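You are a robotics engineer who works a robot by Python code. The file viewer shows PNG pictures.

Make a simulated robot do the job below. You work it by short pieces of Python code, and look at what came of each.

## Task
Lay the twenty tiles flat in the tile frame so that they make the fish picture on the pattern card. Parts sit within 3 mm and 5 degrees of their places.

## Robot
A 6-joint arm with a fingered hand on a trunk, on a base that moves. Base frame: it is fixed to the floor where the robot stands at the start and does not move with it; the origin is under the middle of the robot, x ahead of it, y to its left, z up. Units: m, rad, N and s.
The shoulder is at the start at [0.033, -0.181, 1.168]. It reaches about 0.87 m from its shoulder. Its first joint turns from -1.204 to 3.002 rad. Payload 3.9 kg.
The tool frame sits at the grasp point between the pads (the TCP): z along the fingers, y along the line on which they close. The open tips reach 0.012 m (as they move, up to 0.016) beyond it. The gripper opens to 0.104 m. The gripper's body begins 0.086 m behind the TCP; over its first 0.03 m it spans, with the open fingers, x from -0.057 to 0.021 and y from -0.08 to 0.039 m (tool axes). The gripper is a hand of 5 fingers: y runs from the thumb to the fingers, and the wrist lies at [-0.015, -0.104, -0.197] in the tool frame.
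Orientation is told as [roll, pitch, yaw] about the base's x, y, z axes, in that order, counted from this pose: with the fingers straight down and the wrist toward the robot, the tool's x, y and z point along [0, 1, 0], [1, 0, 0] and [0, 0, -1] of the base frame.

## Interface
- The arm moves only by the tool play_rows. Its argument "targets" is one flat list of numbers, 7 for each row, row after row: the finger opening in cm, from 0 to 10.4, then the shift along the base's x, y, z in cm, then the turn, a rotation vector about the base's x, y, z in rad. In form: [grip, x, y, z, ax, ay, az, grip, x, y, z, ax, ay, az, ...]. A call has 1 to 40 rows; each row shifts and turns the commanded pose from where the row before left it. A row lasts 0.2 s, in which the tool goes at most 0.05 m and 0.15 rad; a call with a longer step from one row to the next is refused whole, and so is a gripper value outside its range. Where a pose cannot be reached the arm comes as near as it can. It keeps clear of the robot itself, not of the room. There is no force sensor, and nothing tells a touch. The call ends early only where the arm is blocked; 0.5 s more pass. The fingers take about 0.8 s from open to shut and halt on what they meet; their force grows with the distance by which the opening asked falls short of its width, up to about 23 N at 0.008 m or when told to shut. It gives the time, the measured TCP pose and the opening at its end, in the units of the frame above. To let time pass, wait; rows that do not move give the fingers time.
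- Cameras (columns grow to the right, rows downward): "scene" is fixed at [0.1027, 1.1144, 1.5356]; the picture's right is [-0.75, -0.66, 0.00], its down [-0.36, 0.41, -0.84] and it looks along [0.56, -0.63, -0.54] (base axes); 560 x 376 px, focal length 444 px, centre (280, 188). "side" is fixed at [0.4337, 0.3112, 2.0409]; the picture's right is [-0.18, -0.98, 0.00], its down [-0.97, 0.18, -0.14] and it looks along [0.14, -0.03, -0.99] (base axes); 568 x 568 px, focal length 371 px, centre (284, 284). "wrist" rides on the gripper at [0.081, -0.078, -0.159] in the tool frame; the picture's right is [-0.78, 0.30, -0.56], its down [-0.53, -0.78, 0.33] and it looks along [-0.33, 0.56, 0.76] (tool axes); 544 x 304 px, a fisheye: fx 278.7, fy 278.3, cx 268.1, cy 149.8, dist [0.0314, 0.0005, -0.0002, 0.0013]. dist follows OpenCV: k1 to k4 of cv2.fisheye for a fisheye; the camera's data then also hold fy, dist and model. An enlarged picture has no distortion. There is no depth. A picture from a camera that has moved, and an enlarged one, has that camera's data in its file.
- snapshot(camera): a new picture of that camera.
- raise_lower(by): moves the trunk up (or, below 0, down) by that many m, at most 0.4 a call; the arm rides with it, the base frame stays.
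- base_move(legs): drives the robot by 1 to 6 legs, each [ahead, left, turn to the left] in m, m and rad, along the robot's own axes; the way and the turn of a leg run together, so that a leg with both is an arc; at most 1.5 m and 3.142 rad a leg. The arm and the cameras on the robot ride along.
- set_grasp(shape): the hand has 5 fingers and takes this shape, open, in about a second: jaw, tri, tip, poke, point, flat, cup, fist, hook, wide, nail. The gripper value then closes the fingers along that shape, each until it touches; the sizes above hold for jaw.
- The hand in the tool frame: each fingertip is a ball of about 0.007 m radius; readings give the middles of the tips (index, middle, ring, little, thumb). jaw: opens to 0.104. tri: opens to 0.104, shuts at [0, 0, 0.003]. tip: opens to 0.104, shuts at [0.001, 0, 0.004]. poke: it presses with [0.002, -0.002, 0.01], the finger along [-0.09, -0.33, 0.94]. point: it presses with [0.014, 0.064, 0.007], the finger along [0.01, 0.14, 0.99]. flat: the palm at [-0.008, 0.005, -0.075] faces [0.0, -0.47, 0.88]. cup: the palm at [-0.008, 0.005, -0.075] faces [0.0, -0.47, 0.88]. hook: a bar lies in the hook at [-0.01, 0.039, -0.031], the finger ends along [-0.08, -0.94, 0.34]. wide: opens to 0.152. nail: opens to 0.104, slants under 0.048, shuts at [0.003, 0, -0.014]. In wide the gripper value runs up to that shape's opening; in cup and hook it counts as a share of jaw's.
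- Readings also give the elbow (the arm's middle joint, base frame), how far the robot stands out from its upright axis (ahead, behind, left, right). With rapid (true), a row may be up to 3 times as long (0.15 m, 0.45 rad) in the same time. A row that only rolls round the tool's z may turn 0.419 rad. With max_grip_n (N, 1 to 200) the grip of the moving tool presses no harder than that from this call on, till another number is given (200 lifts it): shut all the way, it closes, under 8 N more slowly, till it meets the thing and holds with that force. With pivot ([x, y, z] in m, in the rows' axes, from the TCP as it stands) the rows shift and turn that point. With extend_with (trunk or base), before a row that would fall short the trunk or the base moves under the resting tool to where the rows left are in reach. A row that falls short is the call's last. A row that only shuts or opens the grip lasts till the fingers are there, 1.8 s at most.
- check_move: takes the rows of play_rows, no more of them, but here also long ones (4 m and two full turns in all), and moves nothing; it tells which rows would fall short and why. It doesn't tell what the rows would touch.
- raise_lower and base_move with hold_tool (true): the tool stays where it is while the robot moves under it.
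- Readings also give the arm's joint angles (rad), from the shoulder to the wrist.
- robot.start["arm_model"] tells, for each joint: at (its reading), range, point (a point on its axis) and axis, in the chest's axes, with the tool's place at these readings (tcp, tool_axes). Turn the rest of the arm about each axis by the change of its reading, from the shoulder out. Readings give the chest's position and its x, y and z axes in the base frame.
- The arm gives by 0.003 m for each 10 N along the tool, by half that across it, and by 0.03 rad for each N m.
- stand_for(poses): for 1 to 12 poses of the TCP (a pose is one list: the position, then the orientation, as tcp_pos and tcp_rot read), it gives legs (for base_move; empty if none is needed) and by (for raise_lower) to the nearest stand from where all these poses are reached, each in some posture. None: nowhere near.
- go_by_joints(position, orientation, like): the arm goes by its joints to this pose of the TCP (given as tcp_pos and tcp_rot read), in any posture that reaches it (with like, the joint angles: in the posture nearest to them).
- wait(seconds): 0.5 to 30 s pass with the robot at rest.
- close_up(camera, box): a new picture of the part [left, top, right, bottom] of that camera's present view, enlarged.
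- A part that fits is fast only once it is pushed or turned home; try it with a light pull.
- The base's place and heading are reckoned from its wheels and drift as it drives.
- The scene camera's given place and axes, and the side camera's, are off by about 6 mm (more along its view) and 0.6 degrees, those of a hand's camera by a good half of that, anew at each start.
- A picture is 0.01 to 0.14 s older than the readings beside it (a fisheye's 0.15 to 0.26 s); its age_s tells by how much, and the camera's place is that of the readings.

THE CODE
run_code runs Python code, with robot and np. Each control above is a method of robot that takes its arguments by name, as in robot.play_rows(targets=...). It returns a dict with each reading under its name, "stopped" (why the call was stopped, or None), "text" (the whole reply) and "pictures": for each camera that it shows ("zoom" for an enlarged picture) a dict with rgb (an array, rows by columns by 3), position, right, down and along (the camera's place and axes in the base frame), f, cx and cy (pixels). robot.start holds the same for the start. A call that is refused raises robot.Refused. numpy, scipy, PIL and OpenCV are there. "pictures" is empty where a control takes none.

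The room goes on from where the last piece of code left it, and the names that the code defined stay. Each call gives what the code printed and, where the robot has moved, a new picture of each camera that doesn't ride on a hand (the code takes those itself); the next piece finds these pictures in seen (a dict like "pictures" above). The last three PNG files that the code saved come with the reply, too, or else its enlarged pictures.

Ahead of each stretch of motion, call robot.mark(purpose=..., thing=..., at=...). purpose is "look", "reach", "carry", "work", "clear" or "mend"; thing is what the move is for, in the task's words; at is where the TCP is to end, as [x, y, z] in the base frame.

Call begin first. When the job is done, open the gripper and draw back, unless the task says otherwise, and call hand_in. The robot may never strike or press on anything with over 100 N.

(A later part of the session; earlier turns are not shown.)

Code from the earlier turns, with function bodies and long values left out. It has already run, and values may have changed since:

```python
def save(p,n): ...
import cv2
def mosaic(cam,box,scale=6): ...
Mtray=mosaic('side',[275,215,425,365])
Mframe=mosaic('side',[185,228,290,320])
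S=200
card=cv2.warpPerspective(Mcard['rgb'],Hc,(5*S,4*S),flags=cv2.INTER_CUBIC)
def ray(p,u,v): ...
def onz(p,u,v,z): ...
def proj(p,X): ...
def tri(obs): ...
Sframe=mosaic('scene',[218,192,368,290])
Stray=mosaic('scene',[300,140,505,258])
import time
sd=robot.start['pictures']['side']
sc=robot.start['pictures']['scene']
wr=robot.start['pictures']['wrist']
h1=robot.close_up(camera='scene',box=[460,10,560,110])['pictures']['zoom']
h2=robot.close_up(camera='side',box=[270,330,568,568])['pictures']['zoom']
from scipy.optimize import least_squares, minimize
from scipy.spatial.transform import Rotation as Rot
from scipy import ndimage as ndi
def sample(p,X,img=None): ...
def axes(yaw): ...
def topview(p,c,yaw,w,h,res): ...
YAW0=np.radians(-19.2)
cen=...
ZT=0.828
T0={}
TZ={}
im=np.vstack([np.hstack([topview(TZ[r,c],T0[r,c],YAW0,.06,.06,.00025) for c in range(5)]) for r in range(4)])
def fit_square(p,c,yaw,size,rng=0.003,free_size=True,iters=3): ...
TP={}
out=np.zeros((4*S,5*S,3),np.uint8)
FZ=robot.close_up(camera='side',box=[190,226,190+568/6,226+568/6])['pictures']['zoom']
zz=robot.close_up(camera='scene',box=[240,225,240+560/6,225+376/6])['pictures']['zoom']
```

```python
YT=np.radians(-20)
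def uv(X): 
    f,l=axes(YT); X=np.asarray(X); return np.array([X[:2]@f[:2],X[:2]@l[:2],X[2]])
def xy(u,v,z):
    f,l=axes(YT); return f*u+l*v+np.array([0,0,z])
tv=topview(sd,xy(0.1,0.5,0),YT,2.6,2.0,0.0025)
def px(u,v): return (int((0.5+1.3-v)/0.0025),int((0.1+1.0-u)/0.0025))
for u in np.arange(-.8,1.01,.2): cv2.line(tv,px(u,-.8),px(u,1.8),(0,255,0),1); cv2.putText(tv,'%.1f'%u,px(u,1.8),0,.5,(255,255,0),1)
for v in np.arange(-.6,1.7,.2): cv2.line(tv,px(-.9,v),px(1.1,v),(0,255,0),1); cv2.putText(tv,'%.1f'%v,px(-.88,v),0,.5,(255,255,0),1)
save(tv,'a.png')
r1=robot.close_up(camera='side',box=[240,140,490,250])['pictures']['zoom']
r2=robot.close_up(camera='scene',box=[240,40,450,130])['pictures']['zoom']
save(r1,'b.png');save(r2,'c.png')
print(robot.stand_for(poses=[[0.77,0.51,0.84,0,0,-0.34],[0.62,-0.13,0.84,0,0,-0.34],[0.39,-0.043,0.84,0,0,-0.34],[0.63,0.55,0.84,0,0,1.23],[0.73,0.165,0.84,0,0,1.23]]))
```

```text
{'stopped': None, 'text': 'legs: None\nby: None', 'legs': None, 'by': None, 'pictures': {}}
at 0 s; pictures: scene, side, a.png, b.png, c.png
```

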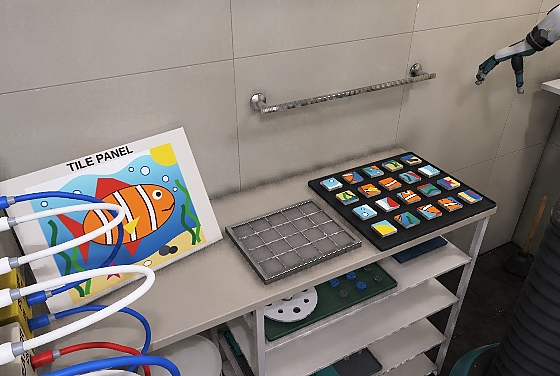

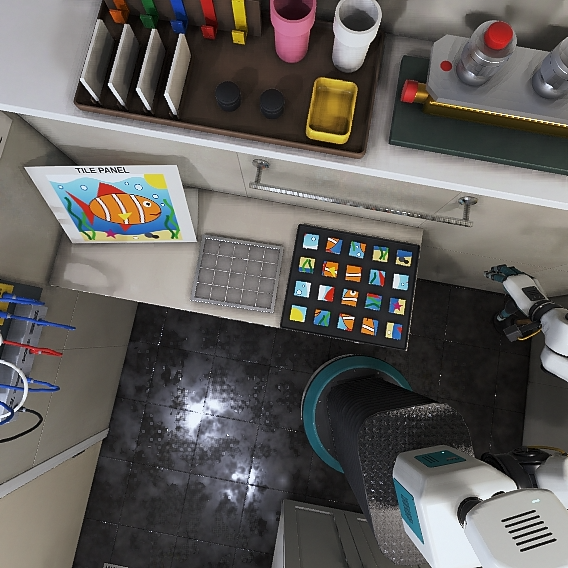

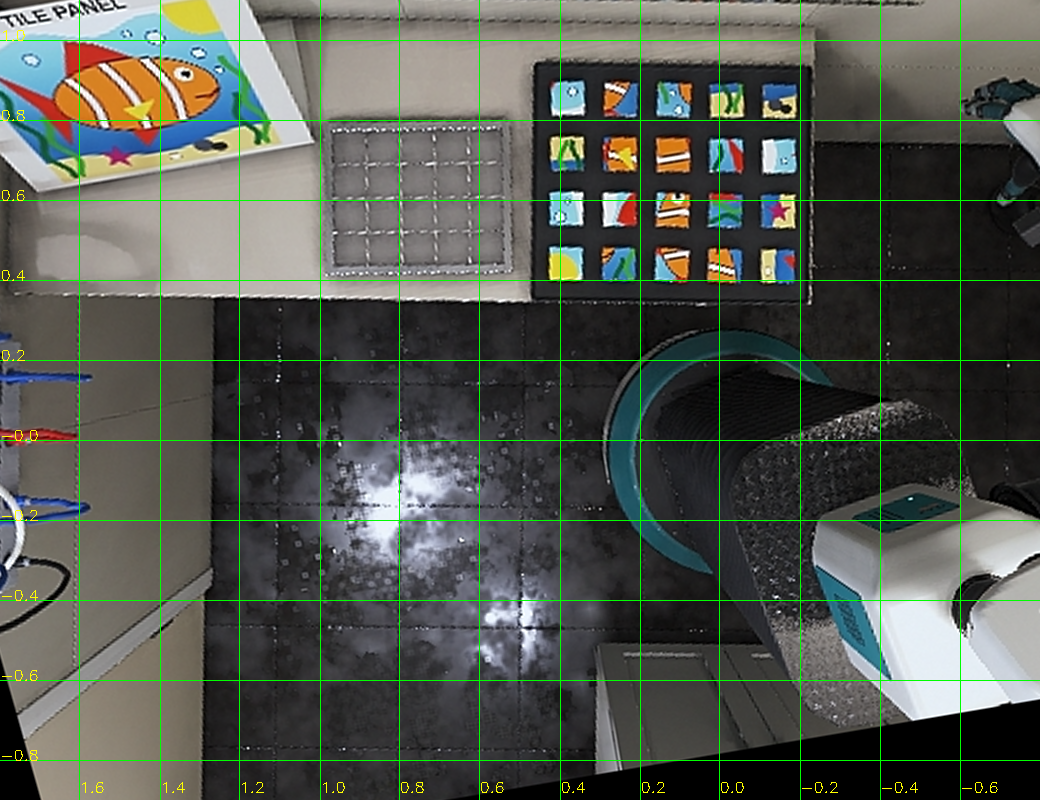

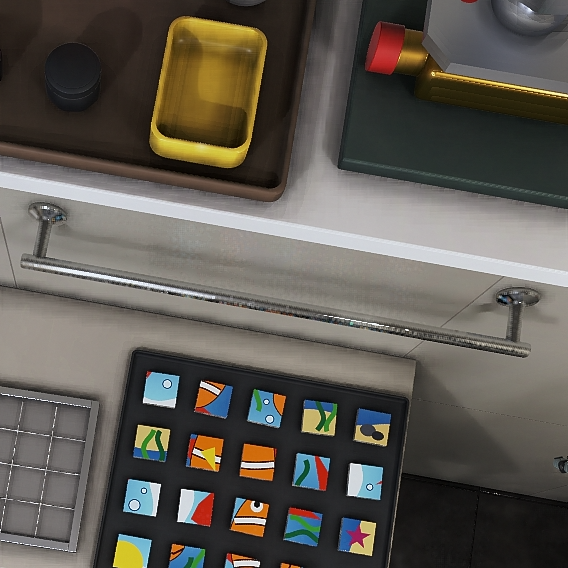

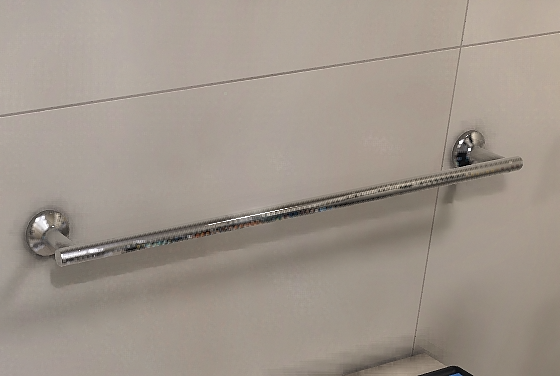

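```python
RA=uv(tri([(r1,21,260),(r2,58,258)])[0]); RB=uv(tri([(r1,531,351),(r2,522,163)])[0])
print('rail',RA,RB, uv(tri([(r1,47,214),(r2,46,232)])[0]))
AM=robot.start['arm_model']
JI=[0,1,3,4,5,6]
at=np.array(AM['at'])[JI]; rng_=np.array(AM['range'])[JI]; PT=np.array(AM['point'])[JI]; AX=np.array(AM['axis'])[JI]; AX/=np.linalg.norm(AX,axis=1)[:,None]
tcp0=np.array(AM['tcp']); R0t=np.array(AM['tool_axes']).T
U,_,Vt=np.linalg.svd(R0t); R0t=U@Vt
RB0=np.array([[0,1,0],[1,0,0],[0,0,-1.]]).T
def rv(a,t):
    K=np.array([[0,-a[2],a[1]],[a[2],0,-a[0]],[-a[1],a[0],0]]); return np.eye(3)+np.sin(t)*K+(1-np.cos(t))*K@K
def fk(q):
    R=np.eye(3);t=np.zeros(3);P=[];A=[]
    for i in range(6):
        P.append(R@PT[i]+t);A.append(R@AX[i])
        Ri=rv(AX[i],q[i]-at[i]); t=t+R@(PT[i]-Ri@PT[i]); R=R@Ri
    return R@tcp0+t,R@R0t,np.array(P),np.array(A)
def rlog(R):
    v=np.array([R[2,1]-R[1,2],R[0,2]-R[2,0],R[1,0]-R[0,1]])/2; s=np.linalg.norm(v); c=(np.trace(R)-1)/2
    if s<1e-6: return v if c>0 else Rot.from_matrix(R).as_rotvec()
    return v/s*np.arctan2(s,c)
def ik(p,R,q,n=60):
    q=np.array(q,float)
    for i in range(n):
        pp,RR,P,A=fk(q)
        e=np.r_[p-pp,0.3*rlog(R@RR.T)]
        if np.linalg.norm(e)<1e-5: break
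        J=np.vstack([np.cross(A,pp-P).T,0.3*A.T])
        dq=np.linalg.solve(J.T@J+1e-4*np.eye(6),J.T@e); dq*=min(1,0.4/np.abs(dq).max())
        q=np.clip(q+dq,rng_[:,0],rng_[:,1])
    return q,np.linalg.norm(e)
def Rtool(yaw,roll=0,pitch=0): return Rot.from_euler('xyz',[roll,pitch,yaw]).as_matrix()@RB0
cp0=np.array(robot.start['chest position']); cR0=np.array(robot.start['chest axes']).T
def chest(bu,bv,head,dz=0):
    Rz=rv([0,0,1],head); return xy(bu,bv,dz)+Rz@cp0, Rz@cR0
def ikw(p,R,ch,q):
    return ik(ch[1].T@(p-ch[0]),ch[1].T@R,q)
def allsol(p,R,ch,n=40,seed=0):
    rs=np.random.RandomState(seed);S_=[]
    for i in range(n):
        q,e=ikw(p,R,ch,rs.uniform(rng_[:,0],rng_[:,1]))
        if e<1e-4 and not any(np.abs(q-s).max()<0.05 for s in S_): S_.append(q)
    return S_
ch=chest(0.0,0.55,YT+0.2)
np.set_printoptions(precision=4,suppress=True,linewidth=160)
for (u,v) in [(0.5,0.25),(0.48,0.63)]:
    for y in (-90,0,90,180):
        print(u,v,y)
        for s in allsol(xy(u,v,0.84),Rtool(YT+np.radians(y)),ch,25):
            P=fk(s)[2]; print('   ',np.round(s,2),'elbow',np.round(uv(ch[0]+ch[1]@P[2]),2))
```

```text
rail [0.69334257 0.60422405 1.07429418] [ 0.68547955 -0.01064029  1.07326113] [0.75708042 0.58473906 1.07469431]
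0.5 0.25 -90
0.5 0.25 0
    [-0.15  1.05  2.19  0.56 -1.19  0.8 ] elbow [0.12 0.09 1.  ]
    [-0.1   1.4   1.9  -2.19  0.9  -2.45] elbow [0.15 0.06 1.11]
    [-0.52  1.6   2.17  0.47 -0.78  1.38] elbow [0.17 0.06 1.16]
    [-0.56  2.12  1.92 -2.34  0.43 -1.63] elbow [0.25 0.13 1.28]
0.5 0.25 90
    [ 0.42  0.91  1.23 -1.64  1.71  1.58] elbow [0.21 0.14 0.99]
    [-0.88  2.08  1.44 -0.02  0.88  0.93] elbow [0.28 0.13 1.23]
    [ 0.36  0.95  1.67  1.59 -1.67 -1.14] elbow [0.2  0.13 0.99]
0.5 0.25 180
    [-1.12  2.55  1.11 -0.38  1.43 -0.11] elbow [0.37 0.25 1.24]
0.48 0.63 -90
0.48 0.63 0
0.48 0.63 90
    [ 0.58 -0.03  1.57 -2.51  1.84  2.02] elbow [0.25 0.42 0.89]
0.48 0.63 180
at 0 s; pictures: none, as the robot has not moved
```

```python
import shutil,os
print(shutil.which('gcc'),os.cpu_count())
def brv(a,t):
    K=np.array([[0,-a[2],a[1]],[a[2],0,-a[0]],[-a[1],a[0],0]])
    return np.eye(3)+np.sin(t)[:,None,None]*K+(1-np.cos(t))[:,None,None]*(K@K)
def bfk(Q):
    N=len(Q);R=np.tile(np.eye(3),(N,1,1));t=np.zeros((N,3));P=[];A=[]
    for i in range(6):
        P.append(R@PT[i]+t);A.append(R@AX[i])
        Ri=brv(AX[i],Q[:,i]-at[i]); t=t+np.einsum('nij,nj->ni',R,PT[i]-Ri@PT[i]); R=R@Ri
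    return R@tcp0+t,R@R0t,np.stack(P,1),np.stack(A,1)
def bik(p,R,Q,n=30):
    Q=Q.copy();act=np.arange(len(Q));E=np.ones(len(Q))
    for i in range(n):
        pp,RR,P,A=bfk(Q[act])
        e=np.c_[p[act]-pp,0.3*Rot.from_matrix(R[act]@RR.transpose(0,2,1)).as_rotvec()]
        E[act]=np.linalg.norm(e,axis=1)
        k=E[act]>2e-5; act=act[k]
        if not len(act): break
        J=np.concatenate([np.cross(A[k],pp[k,None]-P[k]),0.3*A[k]],2)
        dq=np.linalg.solve(J@J.transpose(0,2,1)+1e-4*np.eye(6),(J@e[k,:,None]))[...,0]
        dq*=np.minimum(1,0.5/np.abs(dq).max(1))[:,None]
        Q[act]=np.clip(Q[act]+dq,rng_[:,0],rng_[:,1])
    return Q,E
# map in the robot's own axes: for each place, which hand turns can be reached, per posture family
xs=np.arange(0.25,0.76,0.05); ys=np.arange(0.2,-0.76,-0.05); yaws=np.radians(np.arange(-150,211,15))
def reachmap(z,fam):
    G=np.array([[x,y,z,w] for x in xs for y in ys for w in yaws])
    p=(G[:,:3]-cp0)@cR0; R=cR0.T@(brv([0,0,1],G[:,3])@RB0)
    ok=np.zeros(len(G),bool)
    for s in fam:
        Q0=np.tile(s,(len(G),1)).astype(float)
        i=np.where(~ok)[0]
        Q,E=bik(p[i],R[i],Q0[i])
        ok[i]=(E<1e-4)&(Q[:,1]<1.5)&(np.sign(Q[:,4])==np.sign(s[4]))&(Q[:,2]>0.35)&(np.minimum(Q-rng_[:,0],rng_[:,1]-Q).min(1)>0.05)
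    return ok.reshape(len(xs),len(ys),len(yaws))
famA=[[0,0.5,1.7,0.3,-1.2,0.5],[0.3,0.5,1.5,1.5,-1.5,-1.2],[0.2,0.3,1.5,-0.8,-1.6,2.0]]
famB=[[0,0.5,1.7,-2.5,1.2,-2.4],[0.4,0.5,1.3,-1.8,1.6,1.7],[0.2,0.3,1.5,2.3,1.6,-1.0]]
t0=time.time()
def show(ok):
    print('      '+' '.join('%9.2f'%y for y in ys))
    for i,x in list(enumerate(xs))[::-1]:
        print('%5.2f '%x+' '.join(('%4d:%4d'%(round(np.degrees(yaws[ok[i,j]].min())),round(np.degrees(yaws[ok[i,j]].max()))) if ok[i,j].any() else '    -    ') for j in range(len(ys))))
for dz in (0,0.15):
    for nm,f in (('A',famA),('B',famB)):
        print(dz,nm); show(reachmap(0.84-dz,f))
print(time.time()-t0)
```

```text
-       60:  90  -30: 105  -75: 105  -60: 105  -60: 105  -75: 105  -90: 105   75:  90 -105:  75 -120:  60 -150: 210 -135:   0
 0.30     -         -         -         -         -         -         -         -       90: 105   90: 120  -75: 120  120: 120  120: 120  120: 120  120: 120  105: 105   90:  90   60:  75 -135: 180 -150: 210
 0.25     -         -         -         -         -         -         -         -         -      120: 120  135: 135  150: 150     -      165: 165     -      150: 165  120: 120   90:  90 -150: 210 -150: 210
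0 B
           0.20      0.15      0.10      0.05      0.00     -0.05     -0.10     -0.15     -0.20     -0.25     -0.30     -0.35     -0.40     -0.45     -0.50     -0.55     -0.60     -0.65     -0.70     -0.75
 0.75     -         -         -         -         -         -         -      -30: -30     -         -         -         -         -         -         -         -         -         -         -         -    
 0.70     -         -         -      -15: -15  -45:  45  -45:  45  -60:  45  -60:  45  -75:  45  -75:  30  -75:  30  -75:  15    0:   0  -15: -15     -         -         -         -         -         -    
 0.65     -         -       60:  60   60:  75  -15:  75  -75:  75  -90:  75  -90:  75  -90:  75 -105:  60 -105:  60  -90:  45  -90:  30  -90:  15  -15:   0     -         -         -         -         -    
 0.60     -       75:  75   75:  90   60:  90   45: 105  -30: 105  -75: 105  -75: 105  -75:  90  -75:  90  -90:  75  -90:  60 -120:  60 -120:  45 -105:  15  -15:   0  -45: -15     -         -         -    
 0.55     -       90: 105   75: 120   60: 120   60: 120   45: 105  -45: 105  -75:  90  -75:  90  -60:  90  -15:  90  -15: 105  -30:  75  -30:  60 -135:  45 -120:  30  -45:   0  -30: -15     -         -    
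 0.50     -         -       90: 120   75: 105   60:  90   45:  90  -30:  90  -75:  90  -60:  90   30:  90  -15:  90  -30:  90  -45:  90  -45:  90  -60:  60 -150: 210 -135:  15 -120:   0  -60: -30     -    
 0.45     -         -         -       75:  90   60:  75   45:  75   30:  90  -45:  90  -60:  90  -15:  90  -30:  90  -30:  90  -45:  90  -60:  90  -75:  90  -75:  60  -75:  45  -75:  15  -75: -15  -75: -60
 0.40     -         -         -         -       60:  75   45:  75   30:  75  -30:  90    0:  90  -15:  90  -30:  90  -45:  90  -60:  90  -75:  90  -90:  90 -105:  75 -105:  60 -105:  30  -90:   0  -90: -90
 0.35     -         -         -         -       60:  60   45:  75   45:  90   15:  90    0:  90  -15: 105  -45: 105  -60: 105  -75: 105  -90: 105  -90:  90 -105:  90 -120:  75 -135:  45 -120:  15 -105: -15
 0.30     -         -         -         -       60:  60   60:  75   45:  90   60:  90   30: 105   90: 105  105: 120  -60: 120  -75: 120  105: 120  105: 105   90: 105 -135:  90 -135:  60 -150: 210 -135:   0
 0.25     -         -         -         -         -       75:  75   75:  90   60: 105   90: 105  105: 120  120: 135  135: 135     -      150: 150  150: 150  195: 195  195: 195   75:  75 -150: 210 -150: 210
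0.15 A
           0.20      0.15      0.10      0.05      0.00     -0.05     -0.10     -0.15     -0.20     -0.25     -0.30     -0.35     -0.40     -0.45     -0.50     -0.55     -0.60     -0.65     -0.70     -0.75
 0.75     -         -         -         -         -         -         -         -         -         -         -         -         -         -         -         -         -         -         -         -    
 0.70     -         -         -         -         -         -        0:  15  -15:  15  -15:  15  -15:   0  -15: -15     -         -         -         -         -         -         -         -         -    
 0.65     -         -         -       45:  45   30:  45    0:  60  -45:  60  -60:  60  -60:  45  -60:  45  -60:  30  -60:  30  -60:  15  -45: -15     -         -         -         -         -         -    
 0.60     -         -         -       60:  75   45:  75   15:  75  -15:  75  -75:  75  -90:  75  -90:  75  -90:  60  -90:  45  -90:  30  -75:  15  -60:   0  -45: -30     -         -         -         -    
 0.55     -         -         -       90: 105   60: 105   30: 105    0: 105 -105: 105 -120: 105 -120: 105 -120:  90 -120:  75 -105:  60 -105:  45  -90:  30  -90:   0  -60: -15     -         -         -    
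 0.50     -         -         -         -       75: 135   45: 150 -150: 210 -135: 105 -120: 105 -135: 105 -135: 195 -150: 210 -150: 210 -135:  60 -120:  45 -105:  30  -90:   0  -75: -15     -         -    
 0.45     -         -         -         -       90: 120   60: 105   30: 105    0: 105 -120: 105 -120: 105 -120: 105 -120: 105 -135: 105 -150: 210 -150: 210 -135:  45 -120:  15 -105:   0  -75: -30     -    
 0.40     -         -         -         -         -       60:  90   30:  90    0:  90 -120:  90 -105: 105 -105: 105 -105: 105 -120: 105 -120: 105 -135: 105 -150: 210 -150: 210 -120:  15 -105: -15  -75: -45
 0.35     -         -         -         -         -       75:  90   45:  90   15:  90  -15: 105 -105: 105 -105: 105 -105: 105 -105: 105 -120: 105 -120: 105 -135:  90 -150: 210 -150: 210 -120:   0 -105: -30
 0.30     -         -         -         -         -         -       45:  90   15:  90  -15: 105 -120: 105 -105: 120 -105: 120 -105: 120 -105: 120 -120: 120 -135: 105 -150: 210 -150: 210 -150: 210 -120: -15
 0.25     -         -         -         -         -         -       60:  90   30:  90    0: 105 -120: 120 -105: 120 -105: 135 -105: 135 -105: 135 -120: 135 -135: 120 -150: 210 -150: 210 -150: 210 -135: -15
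0.15 B
           0.20      0.15      0.10      0.05      0.00     -0.05     -0.10     -0.15     -0.20     -0.25     -0.30     -0.35     -0.40     -0.45     -0.50     -0.55     -0.60     -0.65     -0.70     -0.75
 0.75     -         -         -         -         -         -         -         -         -         -         -         -         -         -         -         -         -         -         -         -    
 0.70     -         -         -         -         -         -         -      -30: -30     -        0:   0     -         -         -         -         -         -         -         -         -         -    
 0.65     -         -         -      -15:   0  -30:  45  -45:  45  -60:  45  -60:  45  -75:  45  -75:  30  -75:  30  -75:  15    0:   0     -         -         -         -         -         -         -    
 0.60     -         -       60:  60   60:  60  -15:  75  -75:  75  -90:  75  -90:  75  -90:  60 -105:  60 -105:  45  -90:  45  -90:  30  -90:  15  -15: -15     -         -         -         -         -    
 0.55     -       75:  75   75:  90   60:  90   45: 105 -105: 105 -105: 105 -120: 105 -120:  90 -120:  90 -120:  75 -120:  60 -120:  45 -105:  30 -105:  15  -45:   0  -45: -30     -         -         -    
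 0.50     -       90: 105   75: 120   60: 120   45: 135  -15: 135 -105: 135 -105: 150 -105: 150 -105: 135 -105: 105 -120:  90 -120:  75  -30:  45  -45:  30  -45:  15  -45: -15  -60: -60     -         -    
 0.45     -         -       90: 120   60: 135   45: 135   45: 120  -45: 120 -105: 120  -90: 120  -90: 120  -90: 120 -105: 120  -30: 105  -30:  75  -45:  60  -60:  30  -60:  15  -60: -15  -60: -60     -    
 0.40     -         -      105: 105   75: 120   60: 120   45: 120  -30: 120 -105: 120  -90: 120  -90: 120  -90: 120  -15: 120  -30: 120  -45: 135  -60:  75  -60:  45  -75:  30  -75:   0  -75: -30     -    
 0.35     -         -         -       75: 120   60: 105   45: 105   30: 105  -45: 105  -90: 120  -90: 120  -90: 120  -15: 120  -30: 120  -45: 120  -60: 135  -90:  60  -90:  30 -105:  15  -90: -15  -90: -60
 0.30     -         -         -       75: 105   60: 105   45: 105   30: 105  -45: 120 -105: 120  -90: 120  -90: 120    0: 120   15: 120   30: 120 -135: 120 -150: 210 -150: 210 -135:  15 -120: -15 -105: -30
 0.25     -         -         -         -       45: 105   45: 105   30: 105  -45: 120 -105: 120  -90: 120   45: 135   60: 135   75: 135 -120: 135 -150: 210 -150: 210 -150: 210 -150: 210 -150: 210 -135: -30
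11.385518789291382
at 0 s; pictures: none, as the robot has not moved
```

```python
FC=np.array([0.6696,0.4255,0.82]); FY=np.radians(-19.33); PITCH=0.0511
def cellpos(R,C,FC_=None,FY_=None):
    f,l=axes(FY if FY_ is None else FY_); return (FC if FC_ is None else FC_)+f*(1.5-R)*PITCH+l*(2-C)*PITCH
keys=sorted(TP)
def chest2(bu,bv,head,dz):
    Rz=rv([0,0,1],YT+head); pit=0.089*(1-dz/0.182)
    return xy(bu,bv,dz)+Rz@cp0, Rz@rv([0,1,0],pit)
fT,lT=axes(YT)
def clearance(Q,ch):
    pp,RR,P,A=bfk(Q)
    W=lambda X: ch[0]+X@ch[1].T
    wr_=P[:,4]; a6=A[:,4]; fe=wr_-0.062*a6; 
    cam=pp+RR@np.array([0.081,-0.078,-0.165]); fl=wr_+0.06*A[:,5]; pal=pp+RR@np.array([-0.015,-0.01,-0.09])
    pts=[(wr_,0.05),(fe,0.05),(fe-0.1*A[:,3],0.05),(cam,0.035),(fl,0.045),(pal,0.045)]
    d=np.full(len(Q),1.)
    for X,r in pts:
        X=W(X); u=X@fT; v=X@lT
        dv=np.maximum(0,np.maximum(v-0.605,-0.01-v))
        d=np.minimum(d,np.sqrt((u-0.69)**2+(X[:,2]-1.074)**2+dv**2)-r-0.008)
        d=np.minimum(d,0.757-u-r)
    J=np.concatenate([np.cross(A,pp[:,None]-P),0.3*A],2)
    sv=np.linalg.svd(J,compute_uv=False)[:,-1]
    return d,sv
YS=[-90,0,90]
def evalstand(st,fam=famA,full=False):
    ch=chest2(*st)
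    G=[]
    for k in keys:
        for y in YS: G.append([*TP[k]['c'][:2],0.85,TP[k]['yaw']+np.radians(y)])
    for k in keys:
        for y in YS: G.append([*cellpos(*TP[k]['cell'])[:2],0.85,FY+np.radians(y)])
    G=np.array(G); p=(G[:,:3]-ch[0])@ch[1]; R=ch[1].T@(brv([0,0,1],G[:,3])@RB0)
    sc_=np.full(len(G),-9.);QQ=np.zeros((len(G),6))
    for s in fam:
        i=np.where(sc_<0)[0]
        Q,E=bik(p[i],R[i],np.tile(s,(len(i),1)).astype(float),22)
        d,sv=clearance(Q,ch)
        m=np.minimum.reduce([np.minimum(Q-rng_[:,0],rng_[:,1]-Q).min(1)/0.1,d/0.015,sv/0.025])
        m[(E>1e-4)|(Q[:,1]>1.5)|(np.sign(Q[:,4])!=np.sign(s[4]))]=-9
        b=m>sc_[i]; sc_[i[b]]=m[b]; QQ[i[b]]=Q[b]
    a=sc_[:60].reshape(20,3); b=sc_[60:].reshape(20,3)
    res=[];opts=[]
    for n,k in enumerate(keys):
        o={(y1,y2):min(a[n,i],b[n,j]) for i,y1 in enumerate(YS) for j,y2 in enumerate(YS) if (y2-y1)%360==90*TP[k]['q']}
        res.append(max(o.values()));opts.append(o)
    return (np.array(res),opts,QQ) if full else np.array(res)
t0=time.time();RES={}
for dz in (0.05,0.11,0.17):
    for bv in np.arange(0.45,0.91,0.075):
        for hd in (-45,-30,-15,0,15,30):
            st=(0.02,round(bv,3),np.radians(hd),dz); RES[st]=evalstand(st)
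print(time.time()-t0)
for st,r in sorted(RES.items(),key=lambda x:-(x[1]>0.7).sum())[:15]:
    print(st[0],st[1],round(np.degrees(st[2])),st[3],(r>0.7).sum(),[keys[i] for i in np.where(r<=0.7)[0]])
```

```text
4.926599025726318
0.02 0.675 15 0.17 11 [(0, 1), (0, 2), (0, 4), (1, 3), (1, 4), (2, 3), (2, 4), (3, 2), (3, 4)]
0.02 0.825 0 0.11 10 [(0, 1), (0, 2), (0, 3), (0, 4), (1, 0), (1, 3), (1, 4), (2, 3), (2, 4), (3, 2)]
0.02 0.825 15 0.11 10 [(0, 2), (0, 3), (0, 4), (1, 4), (2, 2), (2, 3), (2, 4), (3, 1), (3, 3), (3, 4)]
0.02 0.675 30 0.17 10 [(0, 2), (0, 4), (2, 1), (2, 3), (2, 4), (3, 0), (3, 1), (3, 2), (3, 3), (3, 4)]
0.02 0.75 15 0.17 10 [(0, 1), (0, 2), (0, 3), (0, 4), (1, 3), (1, 4), (2, 2), (2, 3), (2, 4), (3, 3)]
0.02 0.825 0 0.17 10 [(0, 0), (0, 1), (0, 2), (0, 3), (0, 4), (1, 3), (1, 4), (2, 3), (2, 4), (3, 2)]
0.02 0.9 0 0.05 9 [(0, 0), (0, 1), (0, 2), (0, 3), (0, 4), (1, 0), (1, 3), (1, 4), (2, 3), (2, 4), (3, 2)]
0.02 0.9 0 0.11 9 [(0, 0), (0, 1), (0, 2), (0, 3), (0, 4), (1, 2), (1, 3), (1, 4), (2, 3), (2, 4), (3, 4)]
0.02 0.75 30 0.17 9 [(0, 1), (0, 2), (0, 3), (0, 4), (1, 4), (2, 3), (2, 4), (3, 1), (3, 2), (3, 3), (3, 4)]
0.02 0.825 15 0.17 9 [(0, 2), (0, 3), (0, 4), (1, 3), (1, 4), (2, 1), (2, 2), (2, 3), (2, 4), (3, 2), (3, 3)]
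0.02 0.825 0 0.05 8 [(0, 0), (0, 1), (0, 2), (0, 3), (0, 4), (1, 0), (1, 3), (1, 4), (2, 3), (2, 4), (3, 2), (3, 3)]
0.02 0.525 30 0.17 8 [(0, 1), (0, 2), (0, 3), (0, 4), (1, 0), (1, 4), (2, 2), (2, 3), (2, 4), (3, 2), (3, 3), (3, 4)]
0.02 0.75 0 0.17 8 [(0, 1), (0, 2), (0, 3), (0, 4), (1, 0), (1, 3), (1, 4), (2, 2), (2, 3), (2, 4), (3, 2), (3, 3)]
0.02 0.9 0 0.17 8 [(0, 0), (0, 1), (0, 2), (0, 3), (0, 4), (1, 2), (1, 3), (1, 4), (2, 3), (2, 4), (3, 3), (3, 4)]
0.02 0.675 15 0.11 7 [(0, 1), (0, 2), (0, 4), (1, 0), (1, 3), (1, 4), (2, 3), (2, 4), (3, 0), (3, 1), (3, 2), (3, 3), (3, 4)]
at 0 s; pictures: none, as the robot has not moved
```

```python
famA=[[0,0.5,1.7,0.3,-1.2,0.5],[0.3,0.5,1.5,1.5,-1.5,-1.2],[0.2,0.3,1.5,-0.8,-1.6,2.0],[0.4,0.0,1.0,-0.5,-1.0,1.0],[0.2,0.9,1.0,-0.8,-1.2,2.5],[0.3,0.9,1.0,1.2,-1.0,-0.3]]
t0=time.time();RES={};RESB={}
for dz in (0.0,0.06,0.12,0.17):
    for bv in np.arange(0.40,0.91,0.05):
        for hd in (-20,-10,0,10,20,30,40,50):
            st=(0.03,round(bv,3),np.radians(hd),dz); RES[st]=evalstand(st,famA); RESB[st]=evalstand(st,famB)
print(time.time()-t0)
for RR_ in (RES,RESB):
    for st,r in sorted(RR_.items(),key=lambda x:-(x[1]>0.6).sum())[:10]:
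        print(st[0],st[1],round(np.degrees(st[2])),st[3],(r>0.6).sum(),[keys[i] for i in np.where(r<=0.6)[0]])
    A_=np.array(list(RR_.values())); print({k:round(m,1) for k,m in zip(keys,A_.max(0))})
```

```text
38.84066081047058
0.03 0.8 20 0.17 13 [(0, 2), (0, 3), (0, 4), (1, 4), (2, 2), (2, 4), (3, 3)]
0.03 0.65 20 0.17 12 [(0, 1), (0, 2), (1, 3), (1, 4), (2, 3), (2, 4), (3, 2), (3, 4)]
0.03 0.7 20 0.17 12 [(0, 1), (0, 2), (0, 4), (1, 3), (2, 3), (2, 4), (3, 2), (3, 4)]
0.03 0.7 30 0.17 12 [(0, 2), (0, 4), (2, 1), (2, 3), (2, 4), (3, 1), (3, 2), (3, 4)]
0.03 0.75 20 0.17 12 [(0, 2), (0, 3), (0, 4), (1, 4), (2, 3), (2, 4), (3, 3), (3, 4)]
0.03 0.85 10 0.17 12 [(0, 2), (0, 3), (0, 4), (1, 3), (1, 4), (2, 3), (2, 4), (3, 2)]
0.03 0.7 10 0.17 11 [(0, 1), (0, 2), (0, 4), (1, 3), (1, 4), (2, 3), (2, 4), (3, 2), (3, 4)]
0.03 0.75 10 0.17 11 [(0, 1), (0, 2), (0, 3), (0, 4), (1, 3), (1, 4), (2, 3), (2, 4), (3, 3)]
0.03 0.8 0 0.17 11 [(0, 1), (0, 2), (0, 3), (0, 4), (1, 3), (1, 4), (2, 3), (2, 4), (3, 2)]
0.03 0.8 10 0.17 11 [(0, 1), (0, 2), (0, 3), (0, 4), (1, 3), (1, 4), (2, 3), (2, 4), (3, 3)]
{(0, 0): np.float64(0.8), (0, 1): np.float64(1.8), (0, 2): np.float64(0.6), (0, 3): np.float64(2.2), (0, 4): np.float64(1.0), (1, 0): np.float64(2.8), (1, 1): np.float64(3.6), (1, 2): np.float64(3.2), (1, 3): np.float64(1.8), (1, 4): np.float64(1.1), (2, 0): np.float64(4.7), (2, 1): np.float64(2.7), (2, 2): np.float64(2.5), (2, 3): np.float64(0.8), (2, 4): np.float64(0.5), (3, 0): np.float64(2.9), (3, 1): np.float64(4.2), (3, 2): np.float64(1.5), (3, 3): np.float64(1.8), (3, 4): np.float64(2.2)}
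0.03 0.85 0 0.12 10 [(0, 2), (0, 3), (0, 4), (1, 0), (1, 3), (1, 4), (2, 0), (2, 3), (2, 4), (3, 3)]
0.03 0.75 0 0.17 10 [(0, 1), (0, 2), (0, 3), (0, 4), (1, 3), (1, 4), (2, 0), (2, 3), (2, 4), (3, 2)]
0.03 0.8 -10 0.12 9 [(0, 1), (0, 2), (0, 3), (0, 4), (1, 3), (1, 4), (2, 1), (2, 3), (2, 4), (3, 2), (3, 4)]
0.03 0.8 0 0.12 9 [(0, 1), (0, 2), (0, 3), (0, 4), (1, 0), (1, 3), (1, 4), (2, 0), (2, 3), (2, 4), (3, 2)]
0.03 0.55 20 0.17 9 [(0, 1), (0, 2), (0, 3), (1, 0), (1, 4), (2, 0), (2, 2), (2, 3), (2, 4), (3, 3), (3, 4)]
0.03 0.8 -10 0.17 9 [(0, 0), (0, 1), (0, 2), (0, 3), (0, 4), (1, 3), (1, 4), (2, 3), (2, 4), (3, 2), (3, 4)]
0.03 0.8 0 0.17 9 [(0, 1), (0, 2), (0, 3), (0, 4), (1, 0), (1, 3), (1, 4), (2, 0), (2, 3), (2, 4), (3, 4)]
0.03 0.85 0 0.17 9 [(0, 0), (0, 1), (0, 2), (0, 3), (0, 4), (1, 0), (1, 2), (1, 3), (1, 4), (2, 3), (2, 4)]
0.03 0.85 -10 0.06 8 [(0, 1), (0, 2), (0, 3), (0, 4), (1, 0), (1, 3), (1, 4), (2, 3), (2, 4), (3, 1), (3, 2), (3, 4)]
0.03 0.85 -10 0.12 8 [(0, 0), (0, 1), (0, 2), (0, 3), (0, 4), (1, 2), (1, 3), (1, 4), (2, 3), (2, 4), (3, 2), (3, 4)]
{(0, 0): np.float64(0.8), (0, 1): np.float64(1.3), (0, 2): np.float64(0.6), (0, 3): np.float64(1.7), (0, 4): np.float64(0.9), (1, 0): np.float64(2.8), (1, 1): np.float64(3.2), (1, 2): np.float64(3.1), (1, 3): np.float64(2.4), (1, 4): np.float64(1.3), (2, 0): np.float64(3.0), (2, 1): np.float64(2.8), (2, 2): np.float64(2.4), (2, 3): np.float64(1.3), (2, 4): np.float64(1.1), (3, 0): np.float64(2.6), (3, 1): np.float64(4.2), (3, 2): np.float64(2.1), (3, 3): np.float64(2.1), (3, 4): np.float64(2.7)}
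at 0 s; pictures: none, as the robot has not moved
```

```python
def evalposes(ch,fam=famA,zs=(0.85,)):
    G=[]
    for k in keys:
        for y in YS: G.append([*TP[k]['c'][:2],0.85,TP[k]['yaw']+np.radians(y)])
    for k in keys:
        for y in YS: G.append([*cellpos(*TP[k]['cell'])[:2],0.85,FY+np.radians(y)])
    G=np.array(G); out=None
    for z in zs:
        G[:,2]=z
        p=(G[:,:3]-ch[0])@ch[1]; R=ch[1].T@(brv([0,0,1],G[:,3])@RB0)
        sc_=np.full(len(G),-9.);QQ=np.zeros((len(G),6))
        for s in fam:
            i=np.where(sc_<1)[0]
            Q,E=bik(p[i],R[i],np.tile(s,(len(i),1)).astype(float),22)
            d,sv=clearance(Q,ch)
            m=np.minimum.reduce([np.minimum(Q-rng_[:,0],rng_[:,1]-Q).min(1)/0.1,d/0.015,sv/0.025])
            m[(E>1e-4)|(Q[:,1]>1.5)|(np.sign(Q[:,4])!=np.sign(s[4]))]=-9
            b=m>sc_[i]; sc_[i[b]]=m[b]; QQ[i[b]]=Q[b]
        out=sc_ if out is None else np.minimum(out,sc_)
    return out[:60].reshape(20,3),out[60:].reshape(20,3),QQ
HD=np.arange(-30,71,10)
t0=time.time()
for dz in (0.10,0.14,0.17):
    for bv in (0.45,0.5,0.55,0.6,0.65,0.7):
        E_=[evalposes(chest2(0.015,bv,np.radians(h),dz)) for h in HD]
        a=np.array([e[0] for e in E_]); b=np.array([e[1] for e in E_])
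        free=[];same=[]
        for n,k in enumerate(keys):
            o=[(i,j) for i in range(3) for j in range(3) if (YS[j]-YS[i])%360==90*TP[k]['q']]
            free.append(max(min(a[:,n,i].max(),b[:,n,j].max()) for i,j in o))
            same.append(max(np.minimum(a[:,n,i],b[:,n,j]).max() for i,j in o))
        print(dz,bv,'free bad',[(keys[n],round(f,1)) for n,f in enumerate(free) if f<1],'no-turn ok',sum(s>0.8 for s in same))
print(time.time()-t0)
```

```text
0.1 0.45 free bad [((0, 0), np.float64(0.8)), ((0, 1), np.float64(-0.0)), ((0, 2), np.float64(0.6)), ((1, 0), np.float64(0.7)), ((3, 0), np.float64(0.1))] no-turn ok 4
0.1 0.5 free bad [((0, 0), np.float64(0.8)), ((0, 1), np.float64(-0.0)), ((0, 2), np.float64(0.6)), ((1, 0), np.float64(0.7)), ((3, 0), np.float64(0.6))] no-turn ok 5
0.1 0.55 free bad [((0, 0), np.float64(0.8)), ((0, 1), np.float64(-0.0)), ((0, 2), np.float64(0.6)), ((1, 4), np.float64(0.8)), ((3, 0), np.float64(0.8))] no-turn ok 7
0.1 0.6 free bad [((0, 0), np.float64(0.8)), ((0, 1), np.float64(-0.0)), ((0, 2), np.float64(0.6)), ((1, 4), np.float64(0.5)), ((3, 0), np.float64(0.8))] no-turn ok 6
0.1 0.65 free bad [((0, 0), np.float64(0.8)), ((0, 1), np.float64(-0.5)), ((0, 2), np.float64(0.6)), ((1, 4), np.float64(0.1)), ((2, 4), np.float64(-9.0))] no-turn ok 8
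0.1 0.7 free bad [((0, 0), np.float64(0.8)), ((0, 1), np.float64(-1.5)), ((0, 2), np.float64(0.6)), ((0, 4), np.float64(0.6)), ((1, 4), np.float64(0.5)), ((2, 3), np.float64(0.9)), ((2, 4), np.float64(0.3))] no-turn ok 10
0.14 0.45 free bad [((0, 0), np.float64(0.8)), ((0, 1), np.float64(0.0)), ((0, 2), np.float64(0.6))] no-turn ok 8
0.14 0.5 free bad [((0, 0), np.float64(0.8)), ((0, 1), np.float64(-0.0)), ((0, 2), np.float64(0.6)), ((3, 0), np.float64(0.8))] no-turn ok 9
0.14 0.55 free bad [((0, 0), np.float64(0.8)), ((0, 1), np.float64(-0.0)), ((0, 2), np.float64(0.6))] no-turn ok 7
0.14 0.6 free bad [((0, 0), np.float64(0.8)), ((0, 1), np.float64(-0.3)), ((0, 2), np.float64(0.6)), ((2, 4), np.float64(1.0))] no-turn ok 10
0.14 0.65 free bad [((0, 0), np.float64(0.8)), ((0, 1), np.float64(0.3)), ((0, 2), np.float64(0.6)), ((2, 4), np.float64(-9.0))] no-turn ok 11
0.14 0.7 free bad [((0, 0), np.float64(0.8)), ((0, 1), np.float64(0.2)), ((0, 2), np.float64(0.6)), ((0, 4), np.float64(-9.0)), ((1, 4), np.float64(0.8)), ((2, 3), np.float64(0.3)), ((2, 4), np.float64(0.3))] no-turn ok 11
0.17 0.45 free bad [((0, 0), np.float64(0.8)), ((0, 1), np.float64(0.2)), ((0, 2), np.float64(0.6))] no-turn ok 9
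0.17 0.5 free bad [((0, 0), np.float64(0.8)), ((0, 1), np.float64(0.4)), ((0, 2), np.float64(0.6))] no-turn ok 10
0.17 0.55 free bad [((0, 0), np.float64(0.8)), ((0, 1), np.float64(0.1)), ((0, 2), np.float64(0.6))] no-turn ok 9
0.17 0.6 free bad [((0, 0), np.float64(0.8)), ((0, 1), np.float64(0.0)), ((0, 2), np.float64(0.6)), ((2, 4), np.float64(0.0))] no-turn ok 11
0.17 0.65 free bad [((0, 0), np.float64(0.8)), ((0, 1), np.float64(0.7)), ((0, 2), np.float64(0.6)), ((0, 4), np.float64(0.8)), ((2, 4), np.float64(-9.0))] no-turn ok 14
0.17 0.7 free bad [((0, 0), np.float64(0.8)), ((0, 1), np.float64(0.8)), ((0, 2), np.float64(0.6)), ((0, 4), np.float64(-9.0)), ((1, 4), np.float64(0.9)), ((2, 3), np.float64(0.7)), ((2, 4), np.float64(0.5))] no-turn ok 16
18.871999263763428
at 0 s; pictures: none, as the robot has not moved
```

```python
w0=robot.close_up(camera='wrist',box=[0,0,220,240])['pictures']['zoom']
print({a:(b if a!='rgb' else b.shape) for a,b in w0.items()})
w1=robot.close_up(camera='wrist',box=[200,80,380,304])['pictures']['zoom']
print({a:(b if a!='rgb' else b.shape) for a,b in w1.items()})
hs=robot.close_up(camera='scene',box=[462,45,462+560/6,45+376/6])['pictures']['zoom']
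hd_=robot.close_up(camera='side',box=[473,240,473+568/6,240+568/6])['pictures']['zoom']
save(w0,'a.png');save(w1,'b.png')
cb1=robot.close_up(camera='side',box=[0,270,160,430])['pictures']['zoom']
save(cb1,'c.png')
for a,b in [((75,327),(123,222)),((62,352),(126,212)),((62,352),(153,277)),((58,388),(149,335)),((45,303),(123,222)),((45,303),(126,212))]:
    X,e=tri([(sd,*a),(sc,*b)]);print(uv(X),e[0])
```

```text
{'position': array([ 0.3637, -0.171 ,  1.2447]), 'right': array([ 0.2983, -0.7764,  0.5553]), 'down': array([-0.7766, -0.5356, -0.3316]), 'along': array([ 0.5549, -0.3323, -0.7627]), 'f': 391.4, 'cx': 612.2, 'cy': 349.2, 'age_s': 0.195, 'rgb': (544, 544, 3)}
{'position': array([ 0.3637, -0.171 ,  1.2447]), 'right': array([ 0.2983, -0.7764,  0.5553]), 'down': array([-0.7766, -0.5356, -0.3316]), 'along': array([ 0.5549, -0.3323, -0.7627]), 'f': 593.3, 'cx': 214.2, 'cy': 159.6, 'age_s': 0.195, 'rgb': (544, 544, 3)}
[0.2558 0.9983 1.1277] 0.046599766018440514
[0.1989 0.9918 1.1779] 0.051883064163603484
[0.1803 1.0053 1.0951] 0.021231748494751627
[0.094  1.0209 1.0734] 0.03697384352375677
[0.2861 1.0333 1.1366] 0.0027394921124554252
[0.2867 1.0251 1.151 ] 0.0038324072451127824
at 0 s; pictures: a.png, b.png, c.png
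```

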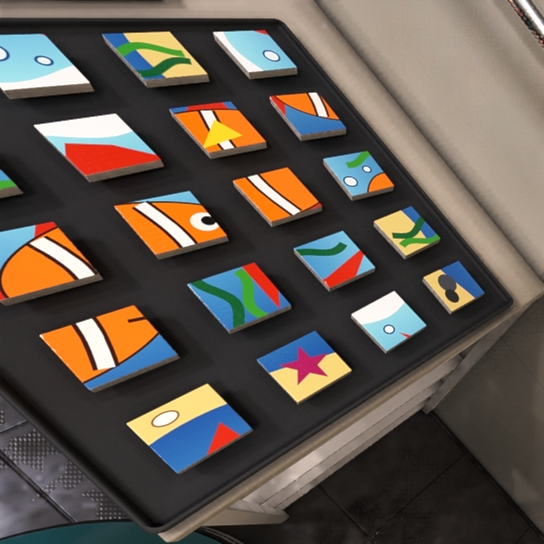

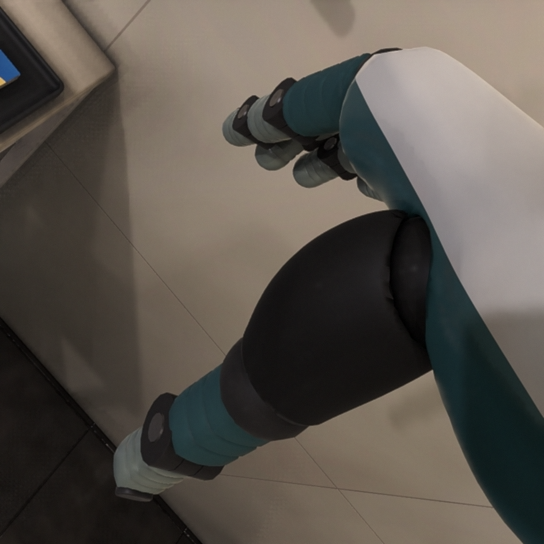

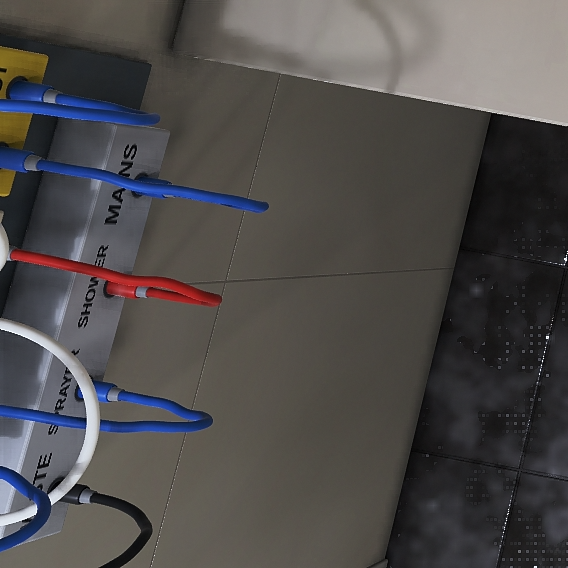

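```python
def camR(p):
    R=np.array([p['right'],p['down'],p['along']]).T; U,_,Vt=np.linalg.svd(R); return U@Vt
def setcam(p,pos,R):
    d=dict(p); d.update(position=np.array(pos),right=R[:,0],down=R[:,1],along=R[:,2]); return d
def pert(p,x): return setcam(p,p['position']+x[:3],Rot.from_rotvec(x[3:6]).as_matrix()@camR(p))
# exact grid of tile centres
Gd=np.array([[1,r,c,r*c,r*r,c*c] for r,c in keys],float); Cc=np.array([TP[k]['c'][:2] for k in keys])
co=np.linalg.lstsq(Gd,Cc,rcond=None)[0]; print('grid resid mm',np.abs(Gd@co-Cc).max()*1000)
TS=0.048; N=96
TEX={}
for n,k in enumerate(keys):
    c=np.r_[(Gd@co)[n],ZT]; TP[k]['cg']=c
    s=0.0478*(1+0.0008*(k[0]-1.5)*0)
    TEX[k]=topview(TZ[k],c,TP[k]['yaw'],s,s,s/N).astype(np.float32)
gg=((np.arange(N)+.5)/N-.5)
LOC=np.stack([-gg[:,None]*np.ones(N)[None],-gg[None,:]*np.ones(N)[:,None],np.zeros((N,N))],-1)  # unit tile coords: x ahead, y left
def align_tile(p,k,c,R,dof='xyw',size=None,blurs=(3,1.5,0.8),mask=None,inner=0.47,ret=False,prior=None):
    size=TS if size is None else size
    c=np.array(c,float);R=np.array(R,float)
    m0=(np.abs(LOC[...,0])<inner)&(np.abs(LOC[...,1])<inner)
    if mask is not None: m0=m0&mask
    img=p['rgb'].astype(np.float32)
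    def mv(c,R,x):
        d=dict(zip(dof,x))
        return c+R@np.array([d.get('x',0),d.get('y',0),d.get('z',0)]), R@Rot.from_rotvec(np.array([d.get('r',0),d.get('p',0),d.get('w',0)])/0.024).as_matrix()
    def warp(c,R):
        uv_=(proj(p,c+(LOC*size)@R.T)-0.5).astype(np.float32)
        return cv2.remap(img,uv_[...,0],uv_[...,1],cv2.INTER_CUBIC,borderMode=cv2.BORDER_REPLICATE),(uv_[...,0]>1)&(uv_[...,0]<img.shape[1]-2)&(uv_[...,1]>1)&(uv_[...,1]<img.shape[0]-2)
    w=None
    for b in blurs:
        T=cv2.GaussianBlur(TEX[k],(0,0),b)
        for it in range(7):
            I,v=warp(c,R); I=cv2.GaussianBlur(I,(0,0),b); m=m0&v
            if m.sum()<500: return None
            Tm=T[m]/255; A=np.c_[Tm,np.ones(len(Tm)),Tm**2,Tm*LOC[m][:,:1],Tm*LOC[m][:,1:2]]
            w=np.ones(m.sum()) if (w is None or len(w)!=m.sum()) else w
            for _ in range(3):
                cf=np.linalg.solve(A.T@(A*w[:,None])+1e-2*np.eye(A.shape[1]),A.T@(I[m]*w[:,None]))
                r=I[m]-A@cf; e=np.linalg.norm(r,axis=1); sg=max(12,3*np.median(e)); w=1/(1+(e/sg)**2)**2
            J=[]
            for j in range(len(dof)):
                x=np.zeros(len(dof));x[j]=2e-4
                J.append(((cv2.GaussianBlur(warp(*mv(c,R,x))[0]-warp(*mv(c,R,-x))[0],(0,0),b))[m]/4e-4).ravel())
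            J=np.array(J).T; W=np.repeat(w,3)
            H=J.T@(J*W[:,None]); dx=-np.linalg.solve(H+1e-5*np.trace(H)/len(dof)*np.eye(len(dof)),J.T@(W*r.ravel()))
            dx*=min(1,0.002/np.abs(dx).max())
            c,R=mv(c,R,dx)
            if np.abs(dx).max()<1e-5: break
    out=dict(c=c,R=R,err=float(np.median(e)),inl=float((e<25).mean()),vis=m.sum()/m0.sum(),H=H)
    if ret: out['img']=warp(c,R)[0]
    return out
def Rz(y): return rv([0,0,1],y)
def coarse(p,k,c,yaw,rad=0.012,size=None):
    size=TS if size is None else size
    res=size/48; n=int(rad/res)
    tv=topview(p,c,yaw,size+2*n*res,size+2*n*res,res).astype(np.float32)
    T=cv2.resize(TEX[k],(48,48),interpolation=cv2.INTER_AREA)
    mm=cv2.matchTemplate(tv,T,cv2.TM_CCOEFF_NORMED); j,i=np.unravel_index(mm.argmax(),mm.shape)
    f,l=axes(yaw); return c-f*(j-n)*res-l*(i-n)*res,mm.max()
MEAS={}
for nm,p in (('wrist',w0),('scene',Stray)):
    for k in keys:
        c,s=coarse(p,k,TP[k]['cg'],TP[k]['yaw'],0.02)
        a=align_tile(p,k,c,Rz(TP[k]['yaw']))
        if a and a['vis']>0.95 and s>0.6:
            MEAS[nm,k]=proj(p,a['c']); print(nm,k,round(s,2),np.round((a['c']-TP[k]['cg'])*1000,1),round(a['err'],1))
```

```text
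grid resid mm 0.18652043998544643
wrist (0, 0) 0.8 [ -6.3 -14.4   0. ] 2.3
wrist (0, 1) 0.96 [ -5.9 -13.6   0. ] 4.0
wrist (0, 2) 0.93 [ -4.9 -12.7   0. ] 3.8
wrist (0, 3) 0.96 [ -4.1 -12.1   0. ] 6.0
wrist (0, 4) 0.97 [ -3.4 -11.7   0. ] 3.5
wrist (1, 0) 0.95 [ -5.6 -14.8   0. ] 4.4
wrist (1, 1) 0.93 [ -4.6 -14.    0. ] 3.3
wrist (1, 2) 0.95 [ -3.7 -12.7   0. ] 3.0
wrist (1, 3) 0.98 [ -3.6 -12.3   0. ] 3.4
wrist (1, 4) 0.87 [ -2.6 -12.    0. ] 1.9
wrist (2, 1) 0.98 [ -3.4 -14.5   0. ] 2.3
wrist (2, 2) 0.93 [ -2.9 -13.6   0. ] 3.8
wrist (2, 3) 0.96 [ -2.4 -12.6   0. ] 4.0
wrist (2, 4) 0.97 [ -2.  -12.2   0. ] 2.6
wrist (3, 3) 0.94 [ -1.5 -12.8   0. ] 1.8
wrist (3, 4) 0.97 [ -1.4 -12.6   0. ] 2.1
scene (0, 0) 0.9 [2.4 3.6 0. ] 1.5
scene (0, 1) 0.98 [3. 4. 0.] 2.3
scene (0, 2) 0.9 [3.8 4.4 0. ] 2.5
scene (0, 3) 0.97 [4.6 4.8 0. ] 2.5
scene (0, 4) 0.95 [5.4 5.  0. ] 2.1
scene (1, 0) 0.9 [2.4 2.7 0. ] 2.1
scene (1, 1) 0.94 [3.3 2.9 0. ] 2.0
scene (1, 2) 0.95 [4.3 3.8 0. ] 1.8
scene (1, 3) 0.95 [4.7 4.  0. ] 2.1
scene (1, 4) 0.9 [5.7 4.2 0. ] 1.5
scene (2, 0) 0.87 [3.  1.9 0. ] 1.5
scene (2, 1) 0.96 [3.7 2.3 0. ] 1.6
scene (2, 2) 0.93 [4.5 2.5 0. ] 2.6
scene (2, 3) 0.96 [5.3 3.2 0. ] 2.3
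scene (2, 4) 0.94 [5.9 3.4 0. ] 1.8
scene (3, 0) 0.92 [3.5 1.2 0. ] 1.1
scene (3, 1) 0.97 [4.1 1.6 0. ] 1.6
scene (3, 2) 0.93 [4.7 1.7 0. ] 1.7
scene (3, 3) 0.95 [5.7 2.4 0. ] 2.1
scene (3, 4) 0.93 [6.1 2.7 0. ] 5.1
at 0 s; pictures: none, as the robot has not moved
```

```python
for k in keys: MEAS['side',k]=proj(Mtray,TP[k]['cg'])
# rib lines in the side picture
def ribs_side(p,c,yaw,pitch):
    tv=topview(p,c,yaw,.3,.25,.00025).astype(float).mean(2)
    out={}
    for i in range(1,4):
        for j in range(1,5):
            x0=600+(j-2.5)*pitch/.00025; y0=500+(i-2)*pitch/.00025
            x0i,y0i=int(x0),int(y0)
            px_=np.r_[tv[y0i-85:y0i-20,x0i-12:x0i+13],tv[y0i+20:y0i+85,x0i-12:x0i+13]].mean(0)
            py_=np.c_[tv[y0i-12:y0i+13,x0i-85:x0i-20],tv[y0i-12:y0i+13,x0i+20:x0i+85]].mean(1)
            def pk(a):
                w=np.maximum(a-(a.max()+np.median(a))/2,0); return (w*np.arange(25)).sum()/w.sum()-12+.5
            f,l=axes(yaw)
            out[i,j]=np.array(c)-l*((x0i+pk(px_))*.00025-.15)-f*((y0i+pk(py_))*.00025-.125)
    return out
RX=ribs_side(FZ,FC,FY,PITCH)
sfp={(1,1):(232.5,244),(1,2):(336,209.5),(1,3):(436.5,174.5),(1,4):(532,141.5),(2,1):(289,310.5),(2,2):(394.5,272),(2,3):(497,235.5),(2,4):(595,200.5),(3,1):(347.5,381.5),(3,2):(457,340.5),(3,3):(560.5,301),(3,4):(660.5,263.5)}
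def trayXY(k,x):
    f,l=axes(x[3]); return np.array([x[0],x[1],x[2]])+f*(1.5-k[0])*x[4]+l*(2-k[1])*x[5]
def crossXY(ij,x):
    f,l=axes(x[3]); return np.array([x[0],x[1],x[2]])+f*(2-ij[0])*x[4]+l*(2.5-ij[1])*x[4]
def resid(x):
    cs={'side':pert(Mtray,x[0:6]),'scene':pert(Stray,x[6:12]),'wrist':pert(w0,x[12:18])}
    r=[(proj(cs[nm],trayXY(k,x[18:24]))-m)/0.25 for (nm,k),m in MEAS.items()]
    a=pert(FZ,x[0:6]);b=pert(Sframe,x[6:12])
    for ij in RX:
        r.append((proj(a,crossXY(ij,x[24:29]))-proj(FZ,RX[ij]))/0.25); r.append((proj(b,crossXY(ij,x[24:29]))-sfp[ij])/0.7)
    r+= [x[0:3]/.005,x[3:6]/.007,x[6:9]/.005,x[9:12]/.007,x[12:15]/.0025,x[15:18]/.004]
    return np.concatenate(r)
x0=np.r_[np.zeros(18),0.56,0.061,0.828,np.radians(-20.7),0.082,0.0788,*FC,FY,PITCH]
s=least_squares(resid,x0,loss='soft_l1',x_scale=1e-3); XB=s.x; sig=np.sqrt(np.diag(np.linalg.inv(s.jac.T@s.jac)))
print(XB[:18].reshape(3,6)*1000); print(XB[18:24],sig[18:24]); print(XB[24:],sig[24:]); print(np.std(s.fun), np.degrees(XB[21]),np.degrees(XB[27]))
cs=pert(Mtray,XB[:6])
print('tile size',0.0478*(cs['position'][2]-XB[20])/(Mtray['position'][2]-ZT))
print('tray front edge',uv(onz(cs,33,672,XB[20]-0.005)),uv(onz(cs,785,812,XB[20]-0.005)))
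cf=pert(Mframe,XB[:6]); print('table edge',uv(onz(cf,0,496,XB[26]-0.012)),uv(onz(cf,200,531,XB[26]-0.012)))
# heights from vertical edges in the scene picture
def height(p,a,b,z):
    X=onz(p,*a,z); hs_=np.linspace(0,0.02,201); e=[np.linalg.norm(proj(p,X-[0,0,h])-b) for h in hs_]; return hs_[np.argmin(e)]
st_=pert(Stray,XB[6:12])
print('tile thick',height(st_,(497,570),(497,585),XB[20]),height(st_,(640,516),(640,531),XB[20]),height(st_,(379,469),(379,483),XB[20]))
z2_=pert(zz,XB[6:12])
print('rim',height(z2_,(153,329.5),(153.5,339),XB[26]),'all',height(z2_,(153,329.5),(155,362),XB[26]),'rib',height(z2_,(250,175),(250,181.5),XB[26]))
```

```text
[[ 4.0092  1.4637 -3.9326 -9.1385  4.1065  2.0696]
 [-1.4978  0.6174  1.3117 -1.6615  1.0679 -6.1167]
 [-0.4295 -0.515   0.4633  2.4753 -3.0528  0.6911]]
[ 0.5594  0.0511  0.8242 -0.3585  0.082   0.079 ] [0.0025 0.0023 0.0031 0.0027 0.0003 0.0003]
[ 0.6674  0.4159  0.8168 -0.3338  0.051 ] [0.0028 0.0026 0.0031 0.0028 0.0002]
0.6420479038890442 -20.541321696541782 -19.125890419585147
tile size 0.047794373325915795
tray front edge [0.334  0.4482 0.8192] [0.3288 0.0349 0.8192]
table edge [0.3337 0.7689 0.8048] [0.3335 0.6567 0.8048]
tile thick 0.008 0.008 0.0077
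rim 0.0049 all 0.017 rib 0.0035
at 0 s; pictures: none, as the robot has not moved
```

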